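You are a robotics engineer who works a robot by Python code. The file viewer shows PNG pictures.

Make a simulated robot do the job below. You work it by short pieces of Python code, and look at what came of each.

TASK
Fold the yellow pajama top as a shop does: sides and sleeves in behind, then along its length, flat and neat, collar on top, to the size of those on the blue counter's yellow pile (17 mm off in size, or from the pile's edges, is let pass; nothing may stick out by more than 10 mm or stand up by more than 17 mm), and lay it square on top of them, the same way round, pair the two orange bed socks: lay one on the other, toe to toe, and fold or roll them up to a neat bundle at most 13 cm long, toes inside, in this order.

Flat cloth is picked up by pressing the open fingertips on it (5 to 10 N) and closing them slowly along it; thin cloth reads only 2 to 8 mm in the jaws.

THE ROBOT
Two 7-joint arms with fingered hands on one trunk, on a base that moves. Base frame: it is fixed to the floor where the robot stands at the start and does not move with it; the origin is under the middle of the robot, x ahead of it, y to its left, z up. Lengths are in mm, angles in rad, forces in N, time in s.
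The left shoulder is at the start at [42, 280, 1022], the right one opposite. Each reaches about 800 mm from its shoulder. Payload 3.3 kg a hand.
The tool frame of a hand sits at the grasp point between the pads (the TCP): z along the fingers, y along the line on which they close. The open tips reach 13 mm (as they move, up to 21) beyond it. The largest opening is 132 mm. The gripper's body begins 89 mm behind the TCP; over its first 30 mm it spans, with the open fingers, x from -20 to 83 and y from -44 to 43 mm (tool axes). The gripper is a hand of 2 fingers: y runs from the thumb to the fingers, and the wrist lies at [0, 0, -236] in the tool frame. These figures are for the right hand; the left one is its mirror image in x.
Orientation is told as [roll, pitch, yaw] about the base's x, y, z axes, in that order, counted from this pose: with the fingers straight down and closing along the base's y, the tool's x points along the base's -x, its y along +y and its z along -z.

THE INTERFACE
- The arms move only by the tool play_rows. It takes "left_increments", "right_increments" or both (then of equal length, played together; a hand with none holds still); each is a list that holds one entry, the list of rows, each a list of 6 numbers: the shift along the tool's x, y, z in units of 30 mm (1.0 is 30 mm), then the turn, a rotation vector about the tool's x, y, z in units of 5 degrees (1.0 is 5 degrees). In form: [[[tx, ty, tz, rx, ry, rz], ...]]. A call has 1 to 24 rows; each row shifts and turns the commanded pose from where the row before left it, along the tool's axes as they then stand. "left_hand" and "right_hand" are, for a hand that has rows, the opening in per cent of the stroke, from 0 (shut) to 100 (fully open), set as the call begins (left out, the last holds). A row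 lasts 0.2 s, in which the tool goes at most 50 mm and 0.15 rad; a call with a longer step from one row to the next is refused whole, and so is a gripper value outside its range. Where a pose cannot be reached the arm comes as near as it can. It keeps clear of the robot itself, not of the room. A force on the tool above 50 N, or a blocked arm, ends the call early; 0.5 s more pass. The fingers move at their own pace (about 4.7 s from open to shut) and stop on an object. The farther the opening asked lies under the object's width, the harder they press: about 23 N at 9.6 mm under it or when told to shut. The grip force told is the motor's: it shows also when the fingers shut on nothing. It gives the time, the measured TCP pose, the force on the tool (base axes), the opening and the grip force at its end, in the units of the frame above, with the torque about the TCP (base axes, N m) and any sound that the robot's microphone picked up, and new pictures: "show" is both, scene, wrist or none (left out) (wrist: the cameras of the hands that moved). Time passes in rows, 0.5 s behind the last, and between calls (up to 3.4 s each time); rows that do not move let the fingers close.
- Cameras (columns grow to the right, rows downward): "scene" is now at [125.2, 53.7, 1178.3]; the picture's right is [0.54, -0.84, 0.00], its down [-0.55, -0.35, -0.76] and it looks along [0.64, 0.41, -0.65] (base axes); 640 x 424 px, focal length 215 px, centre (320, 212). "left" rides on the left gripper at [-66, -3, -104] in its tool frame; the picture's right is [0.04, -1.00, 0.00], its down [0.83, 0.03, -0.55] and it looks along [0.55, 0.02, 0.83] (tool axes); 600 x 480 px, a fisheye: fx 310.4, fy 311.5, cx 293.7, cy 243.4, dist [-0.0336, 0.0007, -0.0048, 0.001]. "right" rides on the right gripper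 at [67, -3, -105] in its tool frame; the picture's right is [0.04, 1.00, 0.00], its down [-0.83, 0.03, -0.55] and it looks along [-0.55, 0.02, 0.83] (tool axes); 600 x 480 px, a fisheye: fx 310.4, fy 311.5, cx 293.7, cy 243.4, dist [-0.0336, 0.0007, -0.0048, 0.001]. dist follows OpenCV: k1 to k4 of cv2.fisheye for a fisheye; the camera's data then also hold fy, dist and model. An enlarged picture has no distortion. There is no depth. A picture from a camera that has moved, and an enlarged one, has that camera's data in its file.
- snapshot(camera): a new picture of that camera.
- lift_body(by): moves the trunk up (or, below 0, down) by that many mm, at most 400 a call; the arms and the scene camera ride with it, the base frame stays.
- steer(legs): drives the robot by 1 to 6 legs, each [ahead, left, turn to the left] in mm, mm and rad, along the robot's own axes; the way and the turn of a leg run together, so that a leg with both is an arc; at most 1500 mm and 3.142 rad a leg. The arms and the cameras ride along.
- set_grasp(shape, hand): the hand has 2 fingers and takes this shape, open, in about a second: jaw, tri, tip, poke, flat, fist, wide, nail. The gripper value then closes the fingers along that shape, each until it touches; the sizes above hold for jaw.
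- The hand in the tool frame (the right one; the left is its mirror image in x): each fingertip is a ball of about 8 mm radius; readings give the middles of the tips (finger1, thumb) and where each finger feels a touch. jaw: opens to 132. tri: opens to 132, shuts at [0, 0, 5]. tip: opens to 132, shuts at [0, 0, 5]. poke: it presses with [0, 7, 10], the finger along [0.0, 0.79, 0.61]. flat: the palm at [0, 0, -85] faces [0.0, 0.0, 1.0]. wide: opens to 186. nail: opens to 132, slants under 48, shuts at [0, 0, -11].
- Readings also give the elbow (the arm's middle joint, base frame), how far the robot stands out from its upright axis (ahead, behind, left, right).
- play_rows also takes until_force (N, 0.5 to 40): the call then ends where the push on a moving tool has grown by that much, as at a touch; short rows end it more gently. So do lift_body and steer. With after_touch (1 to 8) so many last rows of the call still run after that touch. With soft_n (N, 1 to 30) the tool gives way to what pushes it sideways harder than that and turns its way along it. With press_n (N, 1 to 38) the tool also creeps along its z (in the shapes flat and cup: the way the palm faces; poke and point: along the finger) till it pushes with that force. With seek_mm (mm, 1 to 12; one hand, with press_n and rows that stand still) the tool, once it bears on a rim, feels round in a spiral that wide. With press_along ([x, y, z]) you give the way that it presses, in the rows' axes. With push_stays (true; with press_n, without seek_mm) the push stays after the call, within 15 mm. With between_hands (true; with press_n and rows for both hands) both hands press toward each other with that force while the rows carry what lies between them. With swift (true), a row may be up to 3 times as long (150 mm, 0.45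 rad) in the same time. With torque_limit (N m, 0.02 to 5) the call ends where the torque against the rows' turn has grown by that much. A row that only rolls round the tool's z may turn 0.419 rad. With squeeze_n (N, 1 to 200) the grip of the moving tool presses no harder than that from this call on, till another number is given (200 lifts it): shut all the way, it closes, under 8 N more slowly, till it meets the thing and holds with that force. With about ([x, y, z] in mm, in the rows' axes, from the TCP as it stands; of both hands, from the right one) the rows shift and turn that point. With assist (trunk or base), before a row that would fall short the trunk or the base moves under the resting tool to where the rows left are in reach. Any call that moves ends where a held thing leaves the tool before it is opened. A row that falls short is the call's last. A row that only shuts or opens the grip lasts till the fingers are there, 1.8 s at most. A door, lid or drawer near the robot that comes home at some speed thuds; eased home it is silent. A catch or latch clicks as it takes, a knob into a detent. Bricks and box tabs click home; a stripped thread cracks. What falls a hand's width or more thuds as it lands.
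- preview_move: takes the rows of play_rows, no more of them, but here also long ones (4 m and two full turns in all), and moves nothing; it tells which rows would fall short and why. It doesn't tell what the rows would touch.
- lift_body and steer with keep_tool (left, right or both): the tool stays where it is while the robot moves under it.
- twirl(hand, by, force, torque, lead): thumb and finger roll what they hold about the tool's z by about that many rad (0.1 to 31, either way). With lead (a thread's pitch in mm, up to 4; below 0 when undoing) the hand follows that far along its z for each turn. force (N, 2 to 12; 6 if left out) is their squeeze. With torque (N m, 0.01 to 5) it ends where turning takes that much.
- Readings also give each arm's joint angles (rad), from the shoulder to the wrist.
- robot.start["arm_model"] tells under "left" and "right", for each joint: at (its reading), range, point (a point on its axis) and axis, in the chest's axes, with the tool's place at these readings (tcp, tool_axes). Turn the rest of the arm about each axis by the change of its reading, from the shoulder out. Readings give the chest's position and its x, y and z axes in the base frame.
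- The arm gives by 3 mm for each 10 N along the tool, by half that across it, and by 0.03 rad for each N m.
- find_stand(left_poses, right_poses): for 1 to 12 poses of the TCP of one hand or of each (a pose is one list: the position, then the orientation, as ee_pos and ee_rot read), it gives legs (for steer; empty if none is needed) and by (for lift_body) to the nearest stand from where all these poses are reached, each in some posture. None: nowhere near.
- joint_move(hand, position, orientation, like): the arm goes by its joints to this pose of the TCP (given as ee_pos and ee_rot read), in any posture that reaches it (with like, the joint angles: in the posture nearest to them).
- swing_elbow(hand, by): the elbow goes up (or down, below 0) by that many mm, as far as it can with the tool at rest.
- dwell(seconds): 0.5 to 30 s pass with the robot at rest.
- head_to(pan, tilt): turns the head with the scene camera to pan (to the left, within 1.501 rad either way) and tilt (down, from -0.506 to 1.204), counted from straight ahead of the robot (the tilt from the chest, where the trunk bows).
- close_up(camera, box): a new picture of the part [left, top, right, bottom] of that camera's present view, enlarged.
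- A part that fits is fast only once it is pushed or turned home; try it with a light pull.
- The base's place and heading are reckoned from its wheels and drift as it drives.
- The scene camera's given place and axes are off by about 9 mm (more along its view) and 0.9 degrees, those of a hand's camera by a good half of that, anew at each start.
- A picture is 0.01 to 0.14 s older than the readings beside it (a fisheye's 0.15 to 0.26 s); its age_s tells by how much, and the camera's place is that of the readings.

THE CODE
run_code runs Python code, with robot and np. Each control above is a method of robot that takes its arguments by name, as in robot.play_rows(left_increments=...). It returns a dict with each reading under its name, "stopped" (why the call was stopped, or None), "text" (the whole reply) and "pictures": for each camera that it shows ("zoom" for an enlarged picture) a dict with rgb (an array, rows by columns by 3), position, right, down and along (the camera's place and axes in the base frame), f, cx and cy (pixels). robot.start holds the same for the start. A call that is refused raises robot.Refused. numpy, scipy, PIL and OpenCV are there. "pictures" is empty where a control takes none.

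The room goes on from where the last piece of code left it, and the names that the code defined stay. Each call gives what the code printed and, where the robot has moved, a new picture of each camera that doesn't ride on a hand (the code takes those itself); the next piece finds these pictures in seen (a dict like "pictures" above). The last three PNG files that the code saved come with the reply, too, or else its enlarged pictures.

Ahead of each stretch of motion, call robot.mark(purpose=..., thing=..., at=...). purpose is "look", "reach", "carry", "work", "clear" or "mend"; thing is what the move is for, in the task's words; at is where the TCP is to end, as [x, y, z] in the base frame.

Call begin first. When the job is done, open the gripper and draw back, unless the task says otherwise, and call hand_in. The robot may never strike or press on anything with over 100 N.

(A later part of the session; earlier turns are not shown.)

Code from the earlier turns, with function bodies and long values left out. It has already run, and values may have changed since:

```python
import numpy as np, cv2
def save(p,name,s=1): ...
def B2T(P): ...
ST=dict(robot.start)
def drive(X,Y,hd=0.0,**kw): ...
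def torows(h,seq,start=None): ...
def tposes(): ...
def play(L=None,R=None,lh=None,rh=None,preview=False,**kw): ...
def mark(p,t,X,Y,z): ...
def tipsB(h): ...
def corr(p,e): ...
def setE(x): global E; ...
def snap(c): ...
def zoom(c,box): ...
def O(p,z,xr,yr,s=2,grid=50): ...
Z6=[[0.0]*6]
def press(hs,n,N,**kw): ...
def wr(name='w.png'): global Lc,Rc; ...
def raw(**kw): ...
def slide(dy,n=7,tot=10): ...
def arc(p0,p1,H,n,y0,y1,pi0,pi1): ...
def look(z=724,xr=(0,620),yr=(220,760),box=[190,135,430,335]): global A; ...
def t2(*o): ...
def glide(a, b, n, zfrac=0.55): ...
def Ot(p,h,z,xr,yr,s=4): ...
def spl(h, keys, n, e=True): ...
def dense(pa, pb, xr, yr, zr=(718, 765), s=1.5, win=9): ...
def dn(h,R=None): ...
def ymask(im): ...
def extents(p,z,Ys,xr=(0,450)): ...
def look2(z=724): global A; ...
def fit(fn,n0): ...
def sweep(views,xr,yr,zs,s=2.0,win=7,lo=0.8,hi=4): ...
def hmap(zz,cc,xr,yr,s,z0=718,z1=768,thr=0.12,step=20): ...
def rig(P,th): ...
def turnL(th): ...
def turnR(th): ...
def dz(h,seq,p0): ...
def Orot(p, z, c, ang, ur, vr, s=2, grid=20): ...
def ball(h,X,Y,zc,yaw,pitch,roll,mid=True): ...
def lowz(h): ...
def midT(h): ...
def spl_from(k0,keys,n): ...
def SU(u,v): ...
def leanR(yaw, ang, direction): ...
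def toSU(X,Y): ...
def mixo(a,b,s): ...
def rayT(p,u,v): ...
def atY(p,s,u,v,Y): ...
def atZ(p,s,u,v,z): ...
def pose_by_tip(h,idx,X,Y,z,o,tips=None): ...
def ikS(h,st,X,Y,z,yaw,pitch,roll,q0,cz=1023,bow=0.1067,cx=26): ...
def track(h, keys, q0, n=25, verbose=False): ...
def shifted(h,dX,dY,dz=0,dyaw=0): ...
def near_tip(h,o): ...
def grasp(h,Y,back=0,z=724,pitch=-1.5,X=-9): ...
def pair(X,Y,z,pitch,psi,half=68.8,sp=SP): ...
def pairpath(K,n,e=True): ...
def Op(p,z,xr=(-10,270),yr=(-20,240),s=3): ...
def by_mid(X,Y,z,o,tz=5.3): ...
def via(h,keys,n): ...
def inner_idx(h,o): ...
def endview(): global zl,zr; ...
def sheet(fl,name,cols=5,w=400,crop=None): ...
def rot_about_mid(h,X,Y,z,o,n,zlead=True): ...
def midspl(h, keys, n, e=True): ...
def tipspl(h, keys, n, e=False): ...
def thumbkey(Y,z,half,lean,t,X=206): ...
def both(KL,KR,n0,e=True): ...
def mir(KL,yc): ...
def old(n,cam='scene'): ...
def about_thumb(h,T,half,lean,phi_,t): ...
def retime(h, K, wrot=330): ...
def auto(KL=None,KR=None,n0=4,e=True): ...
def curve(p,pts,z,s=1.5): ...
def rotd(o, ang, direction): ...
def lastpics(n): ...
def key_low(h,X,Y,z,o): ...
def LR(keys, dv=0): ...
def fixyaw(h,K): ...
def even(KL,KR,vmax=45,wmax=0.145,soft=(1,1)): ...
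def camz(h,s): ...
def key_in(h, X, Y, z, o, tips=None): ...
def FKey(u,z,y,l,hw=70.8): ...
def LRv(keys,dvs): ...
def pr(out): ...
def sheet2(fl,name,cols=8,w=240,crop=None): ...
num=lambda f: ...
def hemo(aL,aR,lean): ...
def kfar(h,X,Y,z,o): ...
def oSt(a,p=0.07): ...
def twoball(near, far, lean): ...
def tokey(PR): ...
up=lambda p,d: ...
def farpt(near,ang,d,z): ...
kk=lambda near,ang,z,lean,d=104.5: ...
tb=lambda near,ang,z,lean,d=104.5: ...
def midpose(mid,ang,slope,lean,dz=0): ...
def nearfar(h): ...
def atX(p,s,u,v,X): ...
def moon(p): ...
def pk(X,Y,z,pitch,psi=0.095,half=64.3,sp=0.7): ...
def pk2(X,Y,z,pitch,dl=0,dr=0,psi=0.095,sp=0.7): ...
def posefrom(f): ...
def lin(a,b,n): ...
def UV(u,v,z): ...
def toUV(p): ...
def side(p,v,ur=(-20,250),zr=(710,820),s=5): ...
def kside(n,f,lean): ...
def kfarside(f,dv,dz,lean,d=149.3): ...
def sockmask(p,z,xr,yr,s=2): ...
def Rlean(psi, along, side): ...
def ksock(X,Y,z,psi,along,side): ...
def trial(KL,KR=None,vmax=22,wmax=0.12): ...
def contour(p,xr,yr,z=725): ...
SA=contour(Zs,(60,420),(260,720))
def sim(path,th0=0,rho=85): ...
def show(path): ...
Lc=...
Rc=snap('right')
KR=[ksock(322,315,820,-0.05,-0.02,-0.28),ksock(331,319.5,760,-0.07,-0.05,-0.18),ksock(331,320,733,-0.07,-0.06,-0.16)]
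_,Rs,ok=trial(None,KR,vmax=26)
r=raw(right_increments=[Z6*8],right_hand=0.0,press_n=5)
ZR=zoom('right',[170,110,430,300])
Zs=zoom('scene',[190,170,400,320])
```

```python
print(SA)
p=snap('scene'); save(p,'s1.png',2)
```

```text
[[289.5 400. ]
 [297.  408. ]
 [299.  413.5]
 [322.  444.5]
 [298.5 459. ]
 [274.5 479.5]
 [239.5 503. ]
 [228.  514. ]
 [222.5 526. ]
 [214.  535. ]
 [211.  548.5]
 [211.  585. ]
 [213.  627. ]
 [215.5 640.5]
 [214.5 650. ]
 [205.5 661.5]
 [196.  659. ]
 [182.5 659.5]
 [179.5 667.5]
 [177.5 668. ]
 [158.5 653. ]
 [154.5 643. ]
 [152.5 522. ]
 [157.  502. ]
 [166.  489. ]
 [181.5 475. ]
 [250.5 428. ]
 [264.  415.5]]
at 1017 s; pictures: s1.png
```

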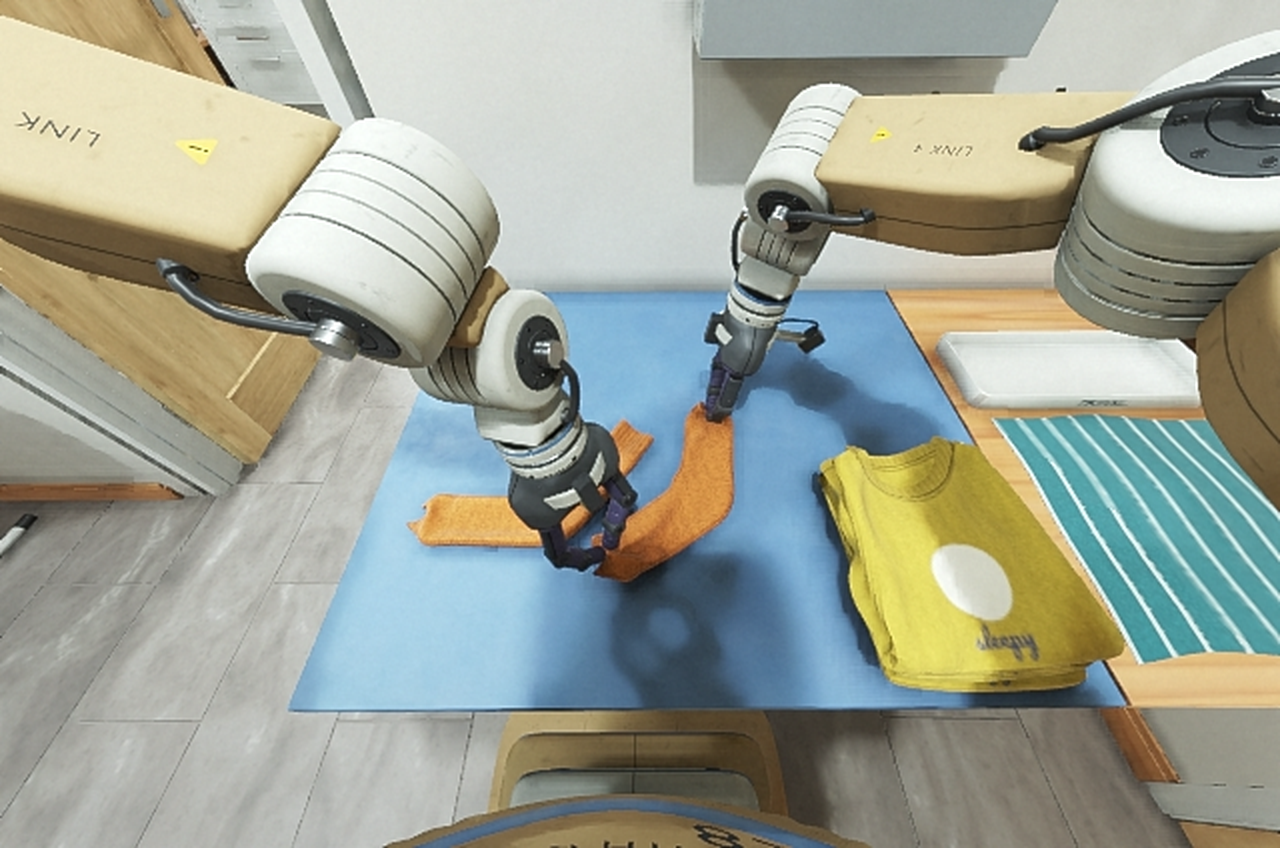

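```python
tposes()
wr('s1.png')
Zs=zoom('scene',[190,170,400,320]); save(Zs,'s2.png',1); save(O(Zs,725,(60,400),(260,720),2.2,20),'s3.png')
print(midT('left'),midT('right'))
for k in ['left joints','right joints','left_joints','right_joints']:
    if k in ST: print(k,ST[k])
```

```text
left T [138.1 449.1 769. ] yaw,roll,pitch [ 0.74  -0.211  0.08 ] F [0.7, 0.5, -0.3] open 0.0 grip 9.8 tips [[0.4, 13.0, 5.8], [0.2, -3.4, 4.3]] q [2.073, 0.113, -1.855, 1.972, -0.965, 0.278, -0.466]
right T [332.2 320.7 736.2] yaw,roll,pitch [1.499 0.166 0.048] F [-1.4, -0.6, 5.0] open 0.0 grip 22.8 tips [[0.1, 8.4, 7.3], [-0.3, -6.9, 5.3]] q [1.911, 0.005, -2.114, 0.981, -1.101, 0.618, -0.438]
t 1017.4 stopped None base [-1.70997e+02  4.25580e+02  3.32000e-01] chest [-143.  426. 1024.]
[134.17200165 451.31833911 763.65419922] [331.18471447 321.87921994 730.05530427]
at 1017 s; pictures: s1.png, s2.png, s3.png
```

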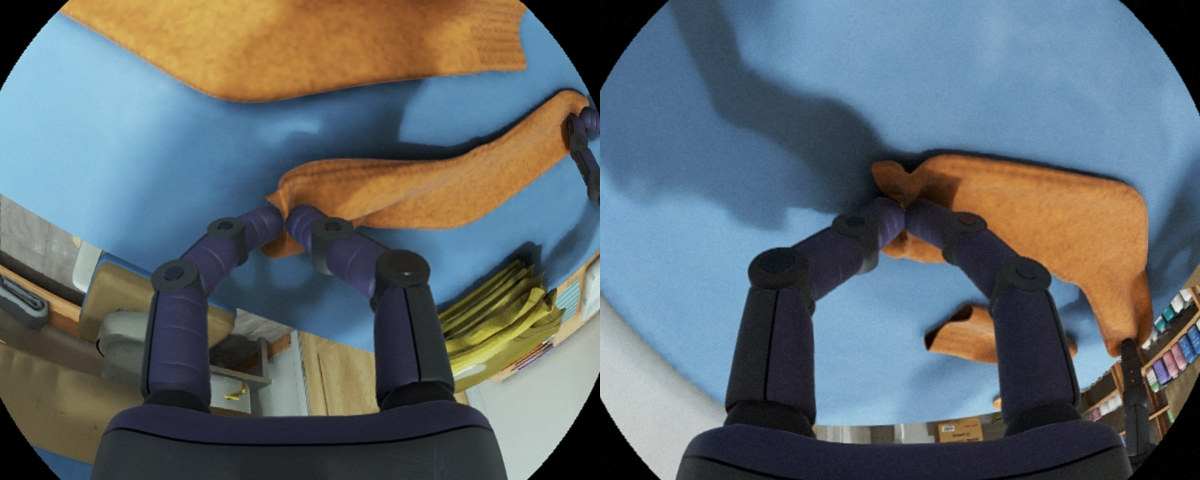

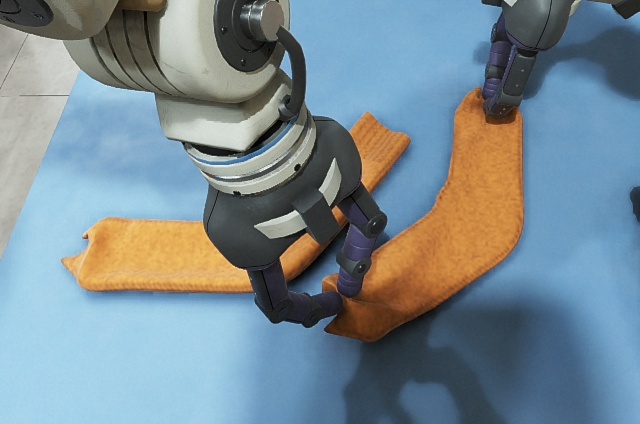

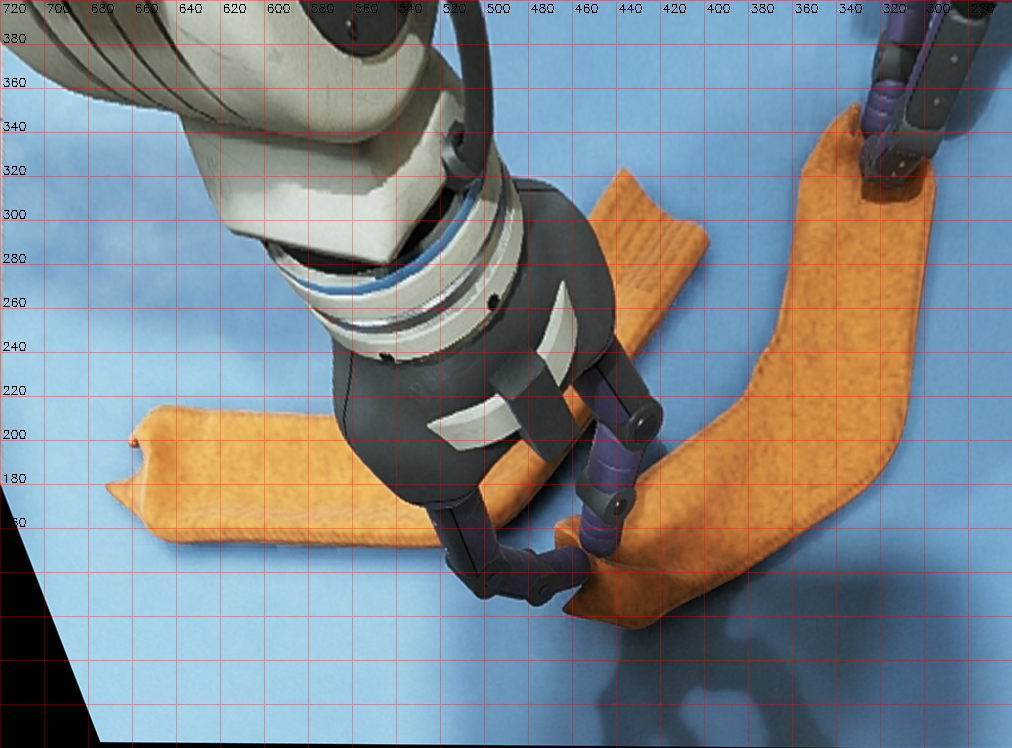

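```python
def pair(cX,cY,z,ang,span,dzL=0,sL=0.15,sR=-0.16,aL=0.1,aR=-0.06,dpsiL=-0.23,dpsiR=0.51):
    d=np.array([np.cos(ang),np.sin(ang)])
    l=np.array([cX,cY])-d*span/2;r=np.array([cX,cY])+d*span/2
    return ksock(l[0],l[1],z+dzL,ang+dpsiL,aL,sL),ksock(r[0],r[1],z,ang+dpsiR,aR,sR)
a=pair(230,392,780,-0.61,234,dzL=15,sL=0.2)
b=pair(218,425,828,-0.76,234,sL=0.18)
Ls,Rs,ok=trial([a[0],b[0]],[a[1],b[1]],vmax=18,wmax=0.1)
if ok:
    mark('carry','orange bed sock',*b[0][:3])
    play(Ls,Rs)
    wr('s1.png')
    Zs=zoom('scene',[190,130,400,320]); save(Zs,'s2.png',1.5)
```

```text
8 ['every row is in reach']
left T [133.5 506.9 833. ] yaw,roll,pitch [ 0.562 -0.186  0.102] F [0.6, 0.6, -0.2] open 0.0 grip 10.4 tips [[0.4, 13.0, 5.8], [0.2, -3.4, 4.3]] q [2.239, 0.311, -1.792, 2.091, -1.033, 0.487, -0.67]
right T [302.2 343.7 831.4] yaw,roll,pitch [1.318 0.164 0.017] F [-0.9, -0.5, 0.4] open 0.0 grip 10.7 tips [[0.1, 8.4, 7.3], [0.2, -7.7, 5.3]] q [2.126, 0.049, -1.967, 1.201, -1.222, 0.632, -0.119]
t 1019.4 stopped None base [-1.70997e+02  4.25580e+02  3.32000e-01] chest [-143.  427. 1024.]
["left joints allow a turn about the tool's z of: [2.443, -3.665]", "right joints allow a turn about the tool's z of: [3.142, -3.316]"]
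at 1020 s; pictures: scene, s1.png, s2.png
```

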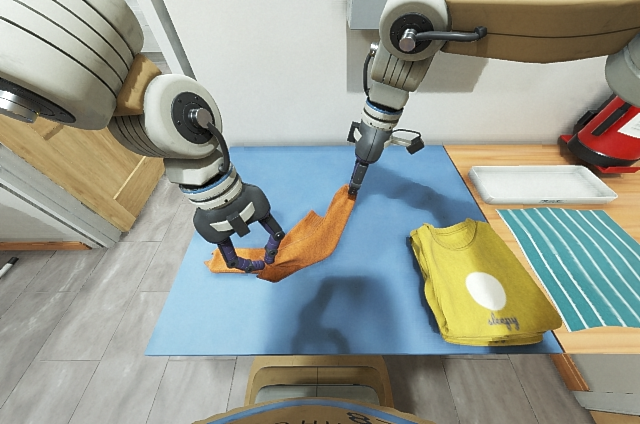

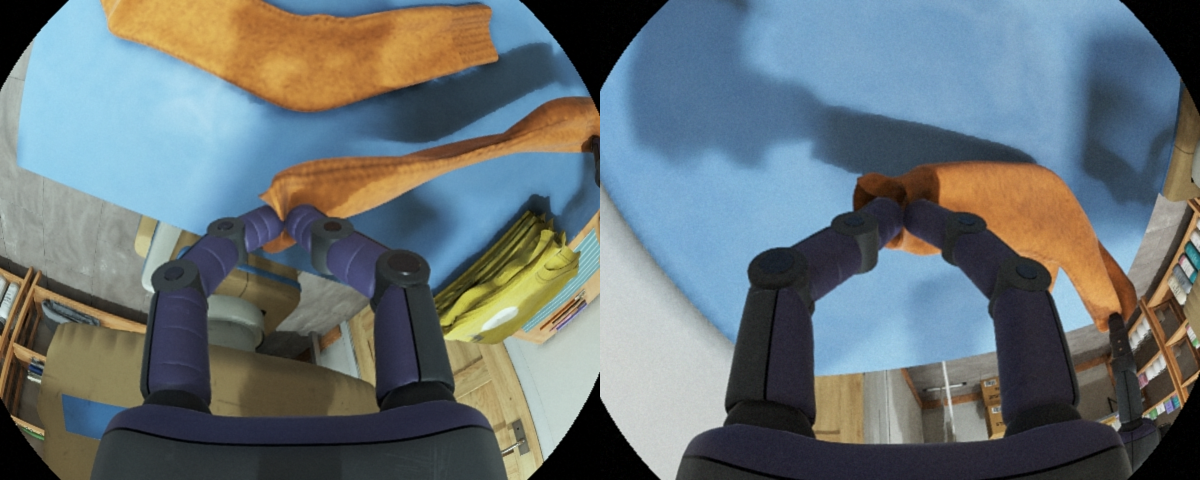

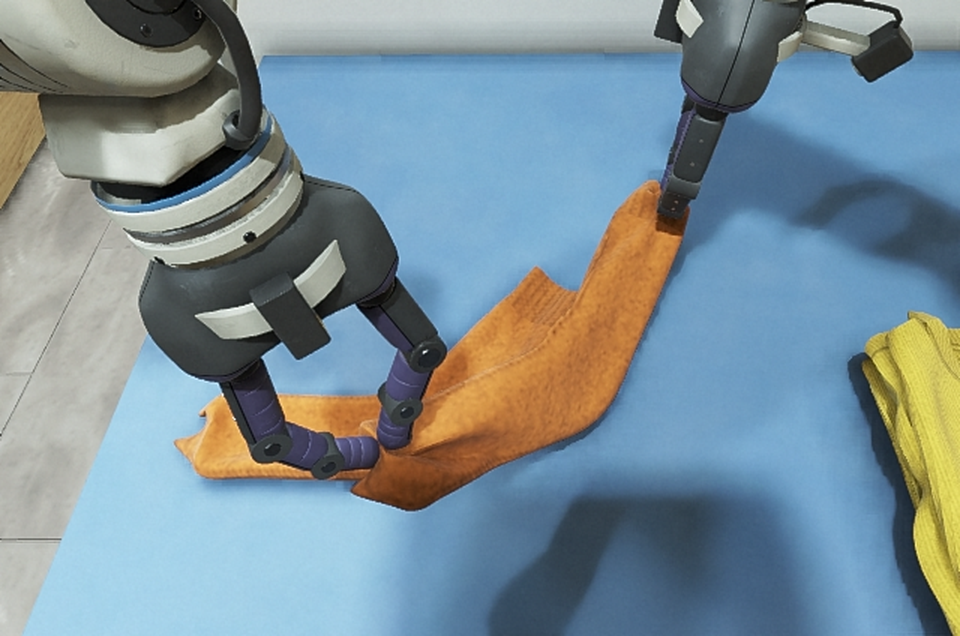

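```python
print(t2((Zs,1.5,598,425),(Rc,1,448,169)))
print(t2((Zs,1.5,598,425),(Lc,1,465,165)))
print(t2((Zs,1.5,545,345),(Rc,1,455,260)))
print(atZ(Zs,1.5,598,425,722),atZ(Rc,1,448,169,722),atZ(Lc,1,465,165,722))
zl=zoom('left',[220,60,600,300]); zr=zoom('right',[230,120,570,360])
save(zl,'s1.png',1.5); save(zr,'s2.png',1.5)
save(O(Lc,724,(100,380),(360,720),2.5,20),'s3.png')
```

```text
(array([185.6, 394.6, 732.2]), array([1.3, 1.3]))
(array([187.4, 388.5, 755.4]), array([13.9, 13.9]))
(array([206.4, 427.6, 797.4]), array([1., 1.]))
[189.7 393.  722. ] [194.5 407.2 722. ] [178.1 353.5 722. ]
at 1023 s; pictures: s1.png, s2.png, s3.png
```

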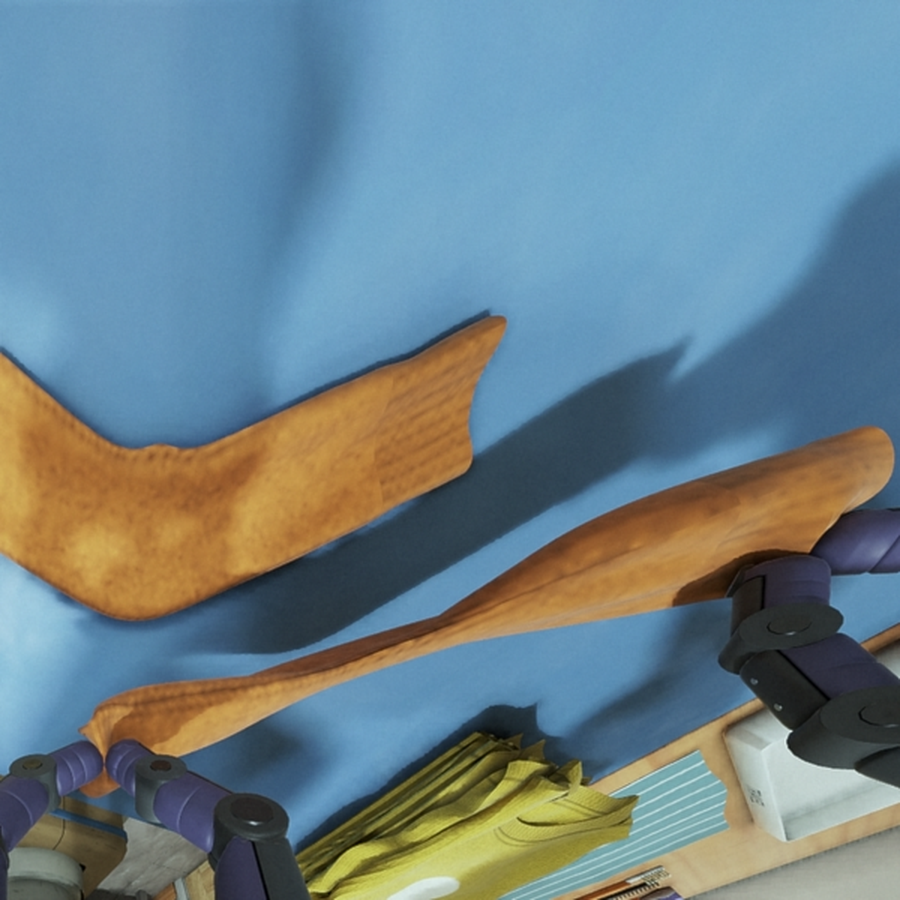

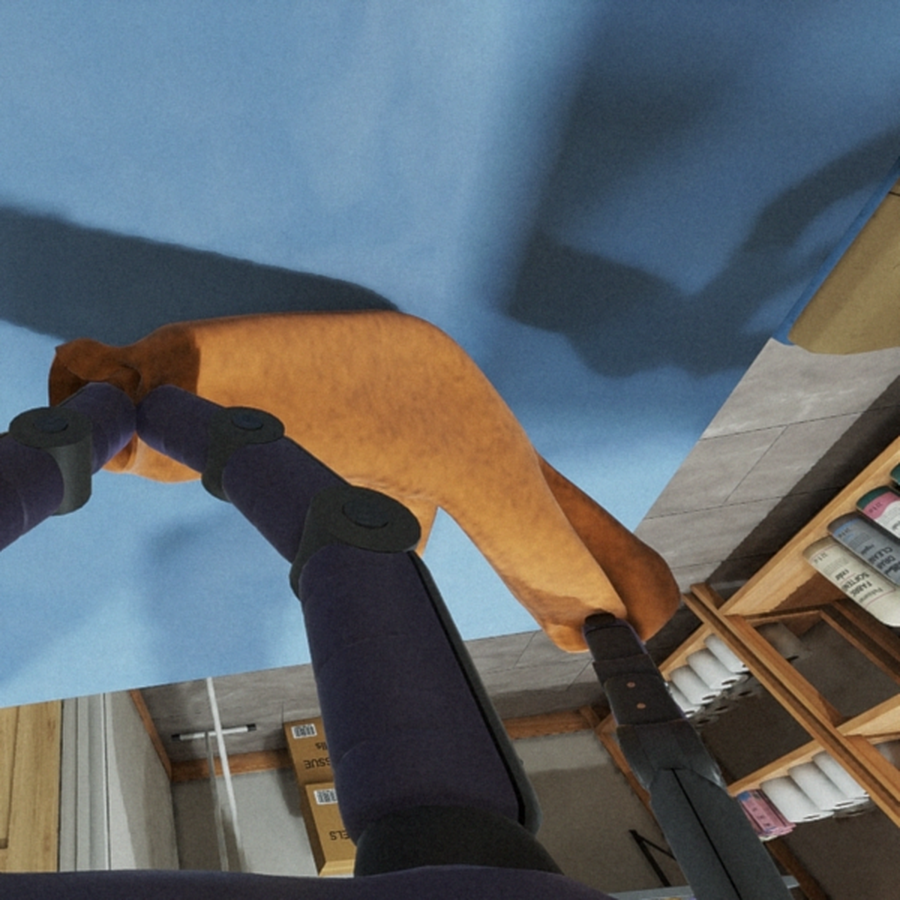

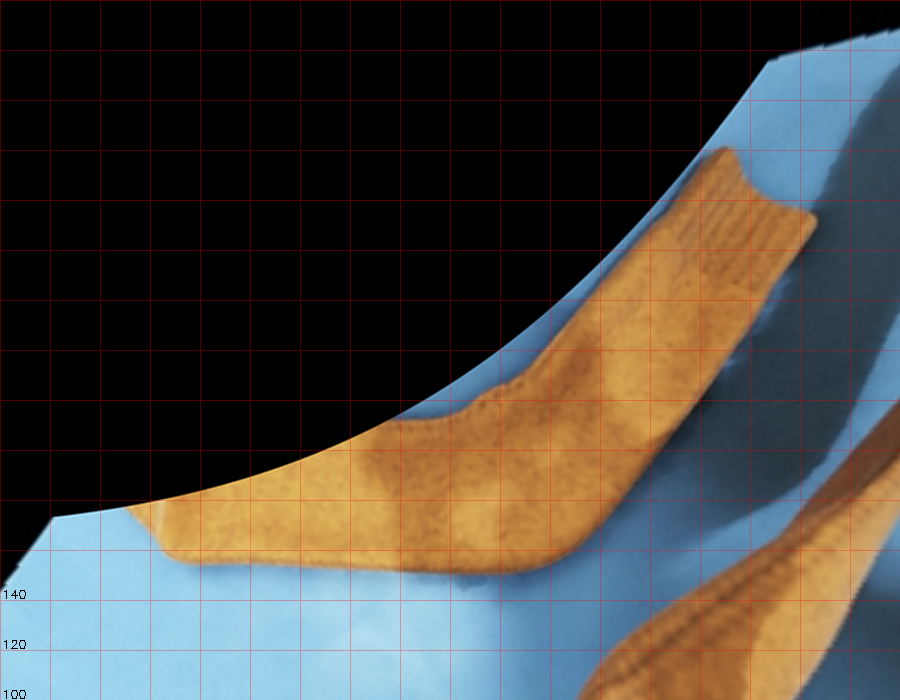

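```python
ang=-1.163;nn=np.array([-np.sin(ang),np.cos(ang)]);C0=np.array([236.5,541.5])
c=C0-nn*42
a=pair(208,470,842,-0.95,235,sL=0.15,sR=-0.16)
b=pair(c[0],c[1],836,ang,235,sL=0.12,sR=-0.16,dpsiL=-0.25)
Ls,Rs,ok=trial([a[0],b[0]],[a[1],b[1]],vmax=20,wmax=0.1)
if ok:
    mark('carry','orange bed sock',*b[0][:3])
    play(Ls,Rs)
    wr('s1.png')
    Zs=zoom('scene',[150,130,360,320]); save(Zs,'s2.png',1.5)
```

```text
8 ['every row is in reach']
left T [151.6 633.7 841.6] yaw,roll,pitch [ 0.148 -0.112  0.1  ] F [0.7, 0.4, 0.1] open 0.0 grip 11.0 tips [[0.4, 13.0, 5.8], [0.1, -3.4, 5.9]] q [2.377, 0.618, -1.97, 2.168, -1.152, 0.579, -1.41]
right T [243.9 417.1 841.7] yaw,roll,pitch [ 0.914  0.165 -0.047] F [-0.8, -0.5, 0.4] open 0.0 grip 10.3 tips [[0.1, 8.4, 7.3], [0.2, -7.7, 5.3]] q [2.169, -0.026, -1.806, 1.452, -1.194, 0.482, 0.634]
t 1028.9 stopped None base [-1.70997e+02  4.25580e+02  3.32000e-01] chest [-143.  428. 1024.]
["left joints allow a turn about the tool's z of: [1.571, -4.363]", "right joints allow a turn about the tool's z of: [2.443, -4.189]"]
at 1029 s; pictures: scene, s1.png, s2.png
```

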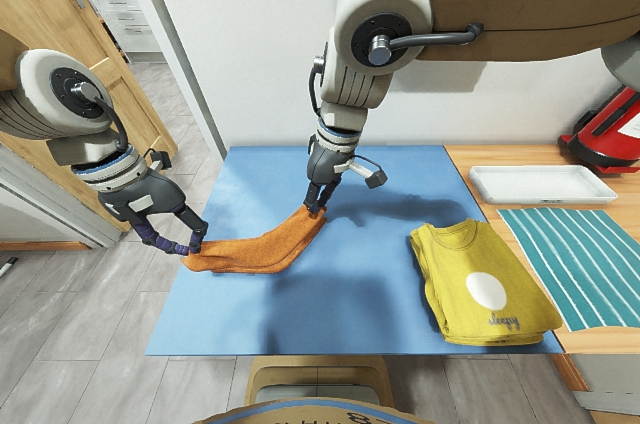

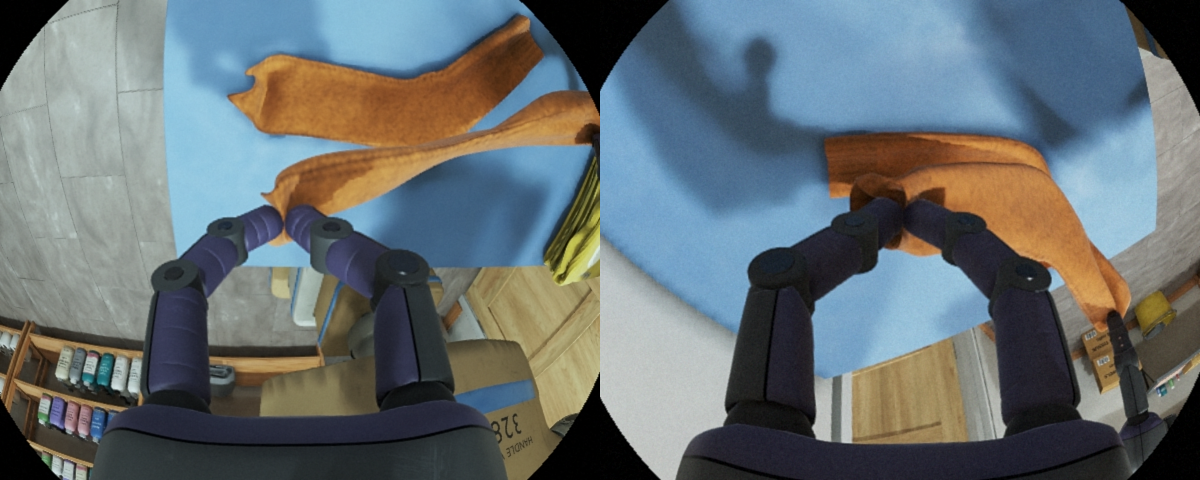

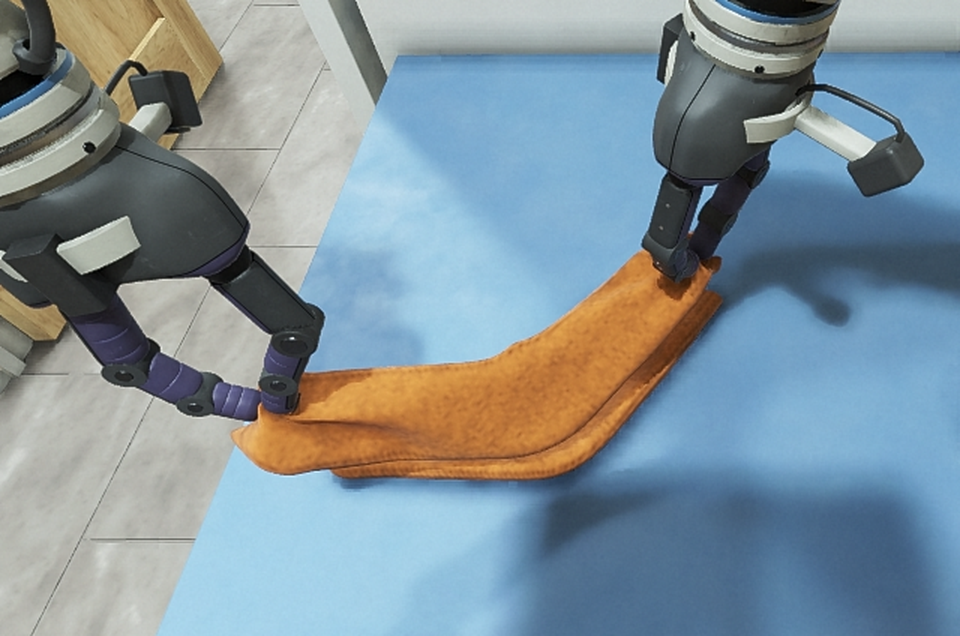

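```python
print('B heel',t2((Zs,1.5,555,445),(Rc,1,445,171)))
print('A heel',t2((Zs,1.5,572,471),(Rc,1,440,151)), atZ(Zs,1.5,572,471,723))
print('B instep',t2((Zs,1.5,508,352),(Rc,1,456,258)))
save(O(Lc,724,(100,380),(360,720),2.5,20),'s3.png')
save(O(Zs,740,(100,380),(360,720),2.5,20),'s2.png')
save(O(Rc,740,(100,380),(360,720),2.5,20),'s1.png')
```

```text
B heel (array([162.1, 503.9, 752.4]), array([0.1, 0.1]))
A heel (array([154.5, 496.7, 734. ]), array([1.8, 1.8])) [157.7 497.3 723. ]
B instep (array([189. , 523.2, 815.3]), array([1., 1.]))
at 1029 s; pictures: s3.png, s2.png, s1.png
```

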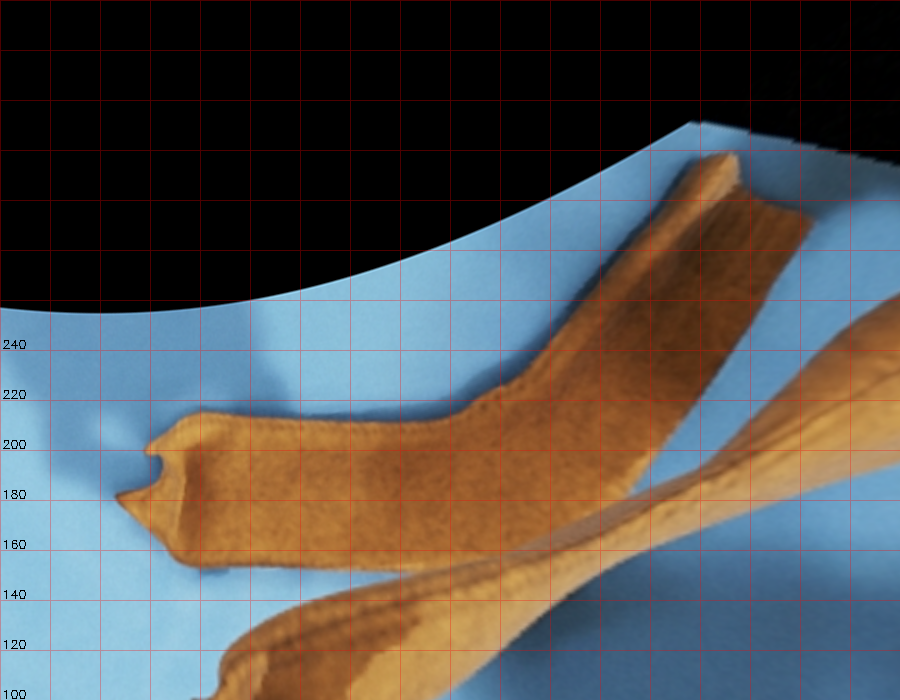

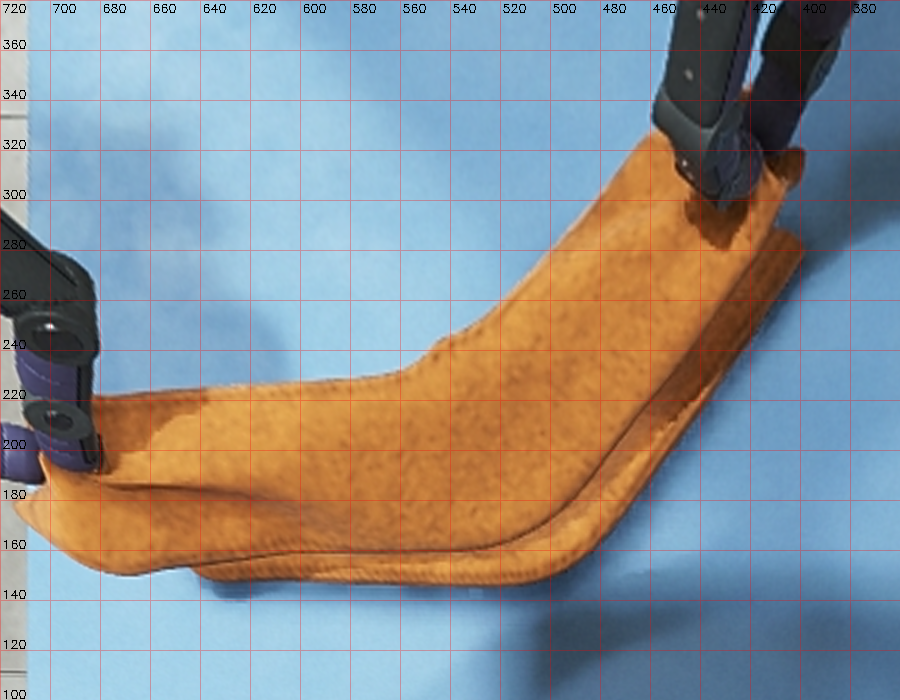

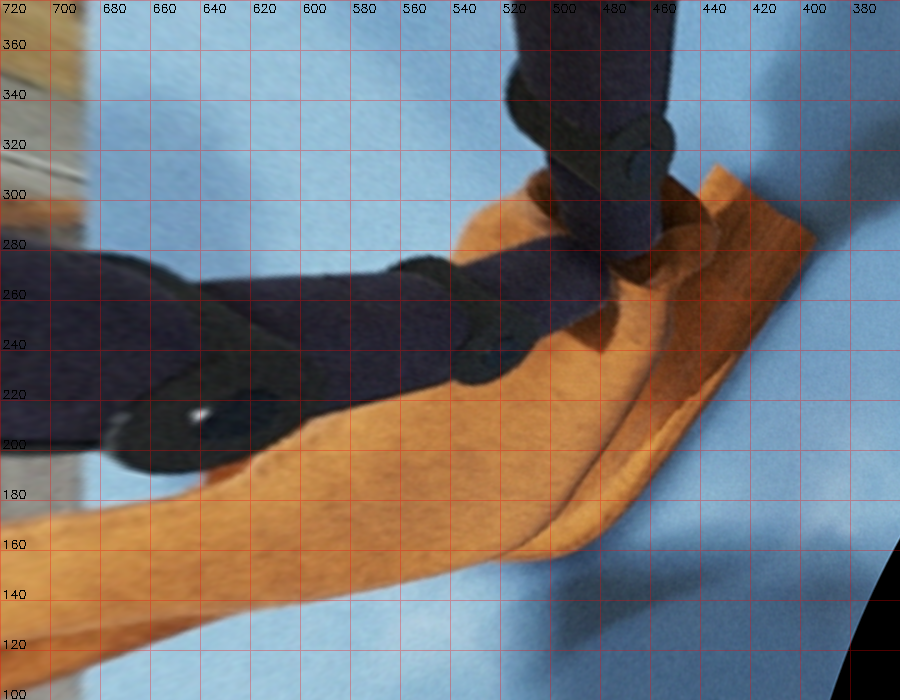

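```python
dd=np.array([np.cos(ang),np.sin(ang)])
K=[]
for n_,z_,sp,sl in [(-47,820,235,.12),(-35,802,235,.11),(-21,782,235.5,.1),(-9,760,236,.09),(-2,745,236,.08)]:
    c=C0+nn*n_+dd*2
    K.append(pair(c[0],c[1],z_,ang,sp,sL=sl,sR=-0.16,dpsiL=-0.28))
Ls,Rs,ok=trial([k[0] for k in K],[k[1] for k in K],vmax=11,wmax=0.1)
if ok:
    mark('carry','orange bed sock',*K[-1][0][:3])
    play(Ls,Rs)
    wr('s1.png')
    Zs=zoom('scene',[150,150,360,320]); save(Zs,'s2.png',1.5)
    im=O(Zs,728,(100,380),(360,720),2.5,20)
    cv2.polylines(im,[np.int32([((720-y)*2.5,(380-x)*2.5) for x,y in SA])],True,(0,255,0),1);save(im,'s3.png')
```

```text
11 ['every row is in reach']
left T [189.4 648.1 749.9] yaw,roll,pitch [ 0.12  -0.108  0.067] F [0.8, 0.3, 0.0] open 0.0 grip 10.1 tips [[0.4, 13.0, 5.8], [0.1, -3.4, 5.9]] q [2.157, 0.595, -2.124, 2.053, -1.052, 0.305, -1.587]
right T [282.  429.2 750. ] yaw,roll,pitch [ 0.906  0.162 -0.054] F [-1.2, -0.5, 0.6] open 0.0 grip 10.8 tips [[0.1, 8.4, 7.3], [0.2, -7.7, 5.3]] q [1.962, -0.133, -1.955, 1.227, -1.079, 0.38, 0.52]
t 1031.3 stopped None base [-1.70997e+02  4.25580e+02  3.32000e-01] chest [-143.  428. 1024.]
["left joints allow a turn about the tool's z of: [1.396, -4.538]", "right joints allow a turn about the tool's z of: [2.618, -2.094]"]
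at 1032 s; pictures: scene, s1.png, s2.png, s3.png
```

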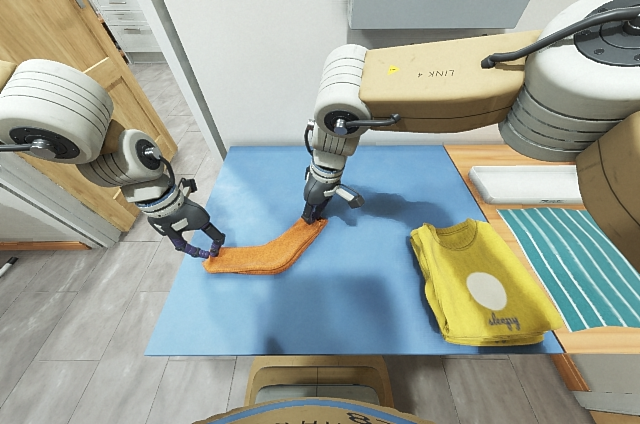

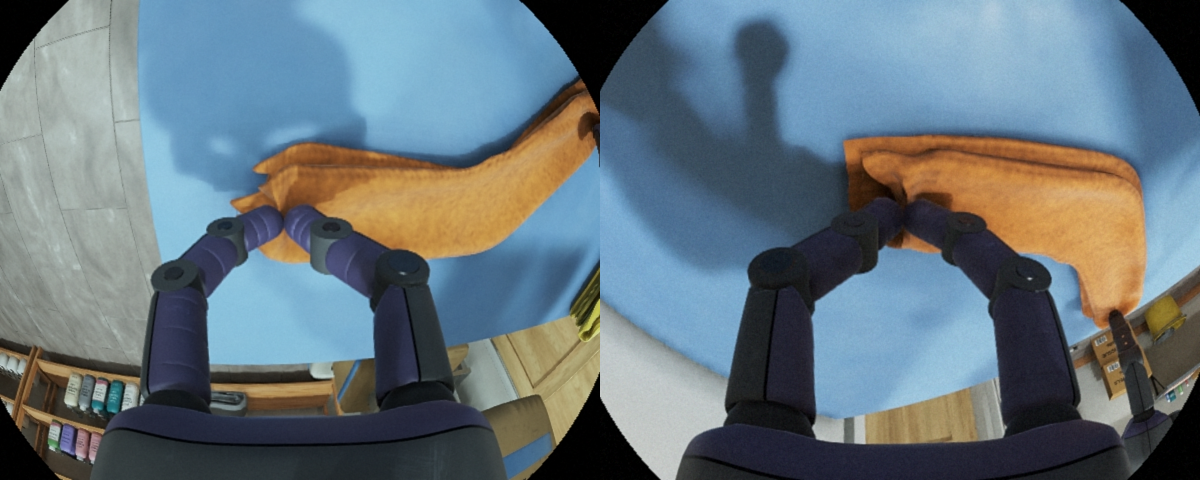

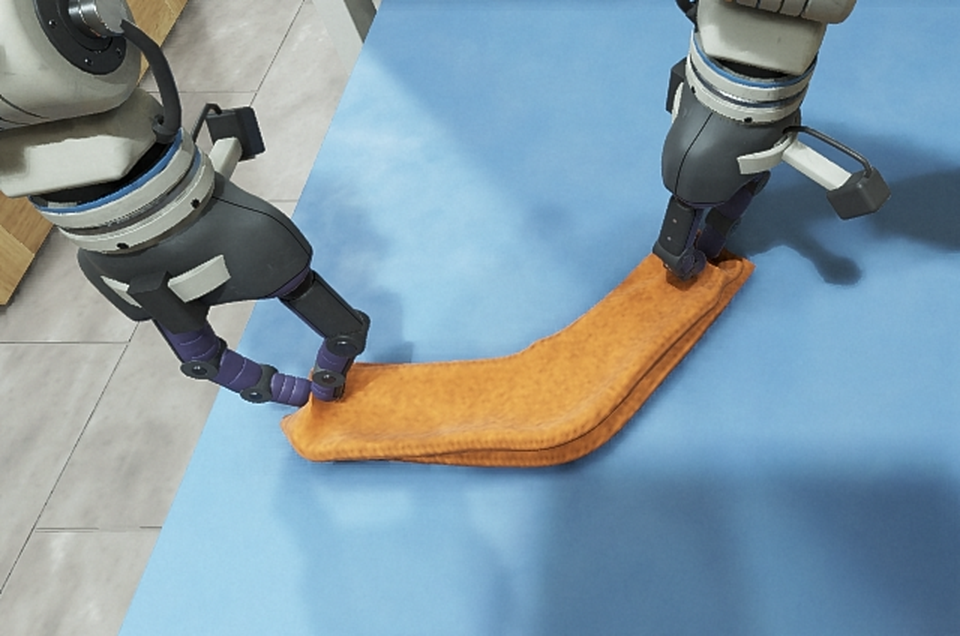

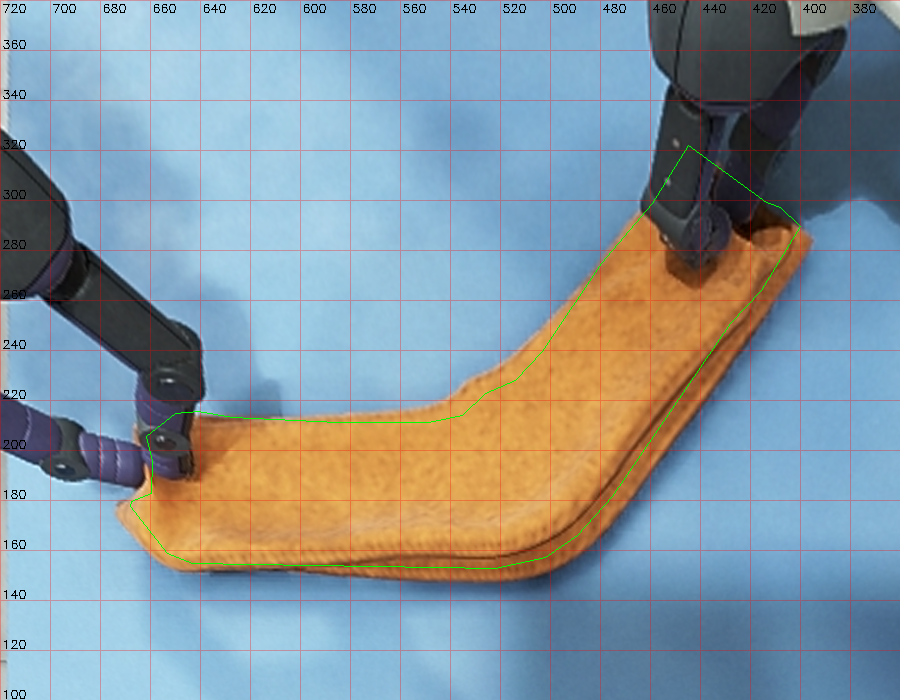

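```python
ld=np.array([np.cos(-0.64),np.sin(-0.64)])
kL=ksock(193,651,742,-1.48,0.08,0.08); kR=ksock(282,430,740,-0.64,-0.06,-0.16)
Ls,Rs,ok=trial([kL],[kR],vmax=4)
mark('carry','orange bed sock',193,651,747)
play(Ls,Rs)
kL=ksock(192,659,745,-1.52,0.05,0.08); r2=np.array([282,430])+ld*14; kR=ksock(r2[0],r2[1],742,-0.64,-0.06,-0.16)
mark('clear','orange bed sock',192,659,750)
Ls,Rs=even([kL],[kR],vmax=2.3,wmax=0.05)
print(len(Ls))
play(Ls,Rs,lh=35,rh=27)
print([B2T(t).round(1) for t in tipsB('left')],[B2T(t).round(1) for t in tipsB('right')])
wr('s1.png')
Zs=zoom('scene',[150,150,360,320]); save(Zs,'s2.png',1.5)
save(Ot(Lc,'left',728,(120,260),(540,720),4),'s3.png')
```

```text
3 ['every row is in reach']
left T [193.  651.  747.4] yaw,roll,pitch [ 0.087 -0.091  0.07 ] F [0.7, 0.3, 0.0] open 0.0 grip 10.5 tips [[0.4, 13.0, 5.8], [0.1, -3.4, 5.9]] q [2.15, 0.578, -2.133, 2.026, -1.061, 0.312, -1.634]
right T [281.9 428.9 745. ] yaw,roll,pitch [ 0.914  0.163 -0.053] F [-0.8, -0.7, 0.6] open 0.0 grip 10.3 tips [[0.1, 8.4, 7.3], [0.2, -7.7, 5.3]] q [1.951, -0.134, -1.962, 1.223, -1.072, 0.375, 0.51]
t 1033.0 stopped None base [-1.70997e+02  4.25580e+02  3.32000e-01] chest [-143.  428. 1024.]
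["left joints allow a turn about the tool's z of: [1.396, -4.712]", "right joints allow a turn about the tool's z of: [2.793, -2.094]"]
8
left T [192.9 658.9 750.5] yaw,roll,pitch [ 0.044 -0.055  0.08 ] F [0.9, 0.3, -0.3] open 45.9 grip 0.1 tips [[-0.1, 30.8, 4.3], [0.0, -30.7, 4.8]] q [2.168, 0.559, -2.143, 2.016, -1.089, 0.332, -1.682]
right T [292.3 421.8 747.3] yaw,roll,pitch [ 0.924  0.162 -0.049] F [-1.1, -0.5, 0.2] open 36.3 grip 0.0 tips [[-0.1, 26.0, 4.7], [0.0, -27.1, 4.8]] q [1.955, -0.133, -1.983, 1.178, -1.07, 0.41, 0.459]
t 1034.8 stopped None base [-1.70997e+02  4.25580e+02  3.32000e-01] chest [-143.  428. 1024.]
["left joints allow a turn about the tool's z of: [1.396, -4.712]", "right joints allow a turn about the tool's z of: [2.793, -2.094]"]
[array([191.2, 689.4, 744.6]), array([194. , 628. , 747.3])] [array([271.7, 438.1, 744.2]), array([314.3, 406.4, 741. ])]
at 1035 s; pictures: scene, s1.png, s2.png, s3.png
```

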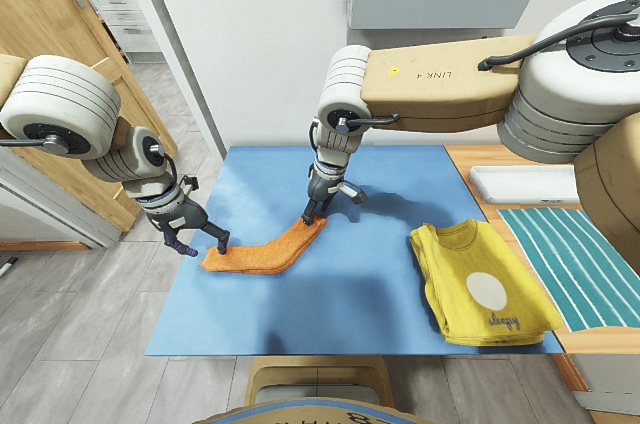

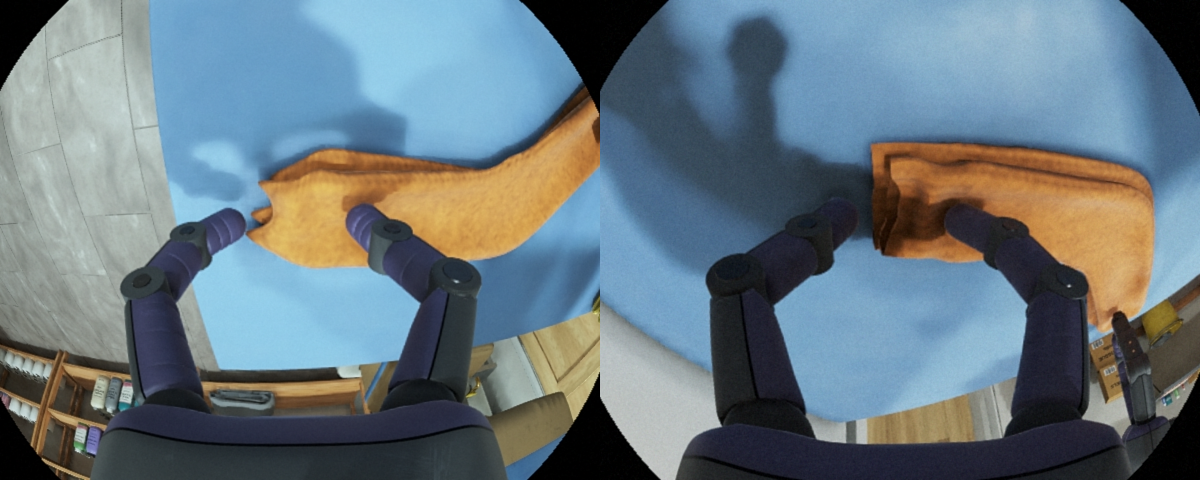

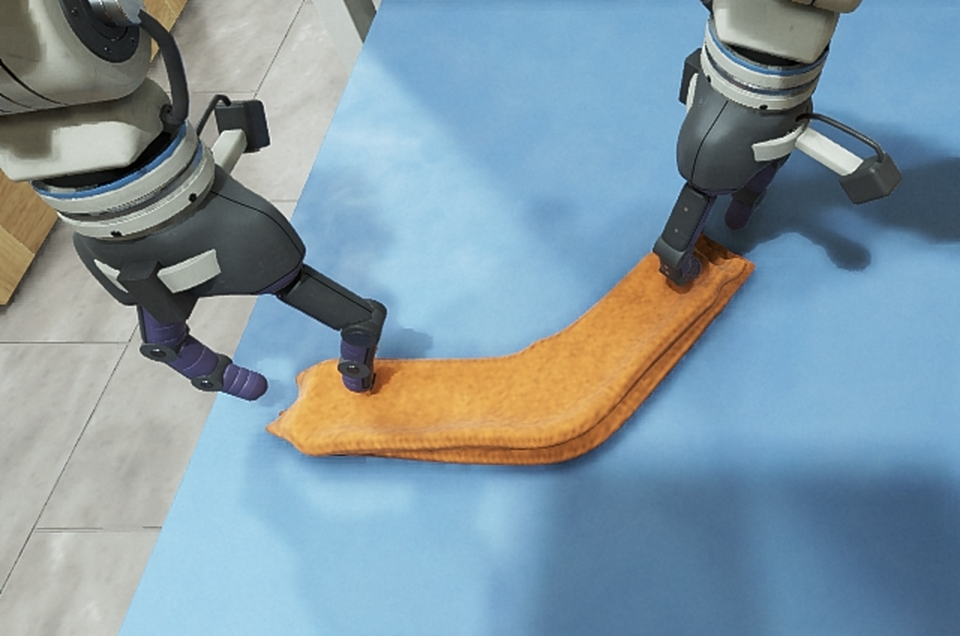

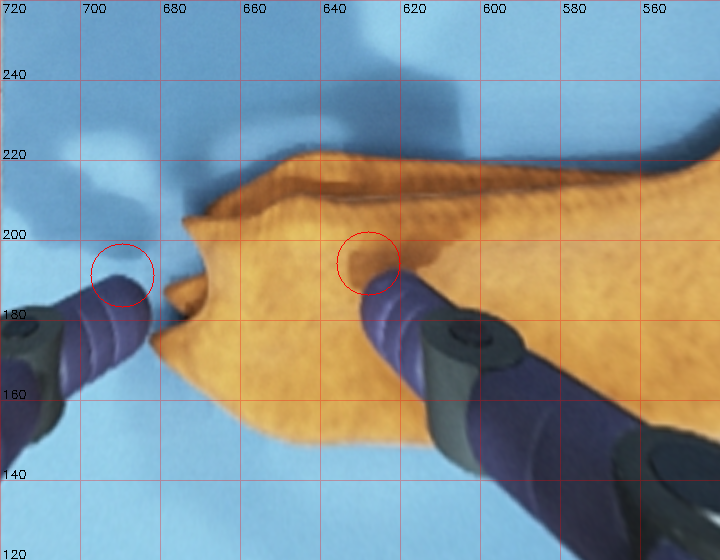

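```python
kL1=ksock(189,656,742,-1.55,0.06,0.08); kL2=ksock(187,654,733,-1.57,0.075,0.08)
kR1=ksock(298,412,785,-0.64,-0.06,-0.16); kR2=ksock(305,330,860,-0.6,0.0,-0.2); kR3=ksock(290,215,905,-0.55,0.1,-0.25)
Ls,Rs,ok=trial(None,[kR1,kR2,kR3],vmax=36,wmax=0.1)
n=len(Rs)
Lq,_=even([kL1,kL2],None,vmax=1.9,wmax=0.05);print(len(Lq),n)
Lq=[Lq[int(round((i+1)*len(Lq)/n))-1] for i in range(n)]
# preview of the fold to come
for al in (-0.2,-0.35,-0.5):
    Lt,_=even([kL2,ksock(187,629,731,-1.57,.07,.08),ksock(188,580,785,-1.4,al/2,.15),ksock(195,540,757,-1.2,al,.2)],None,vmax=25,wmax=.12)
    t=robot.preview_move(left_increments=[torows('left',Lt)])['text'];print(al,[l for l in t.split('\n') if 'fingertips' not in l])
```

```text
9 ['every row is in reach']
10 9
-0.2 ['every row is in reach']
-0.35 ['every row is in reach']
-0.5 ["left hand would fall short: row 9, 10 (row 9: the arm would meet the robot's body; short by 18.0 mm and 0.105 rad; the last pose is in reach with the trunk moved by -200.0 mm; with assist the robot looks for a place from which the rows are in reach)"]
at 1035 s; pictures: scene
```

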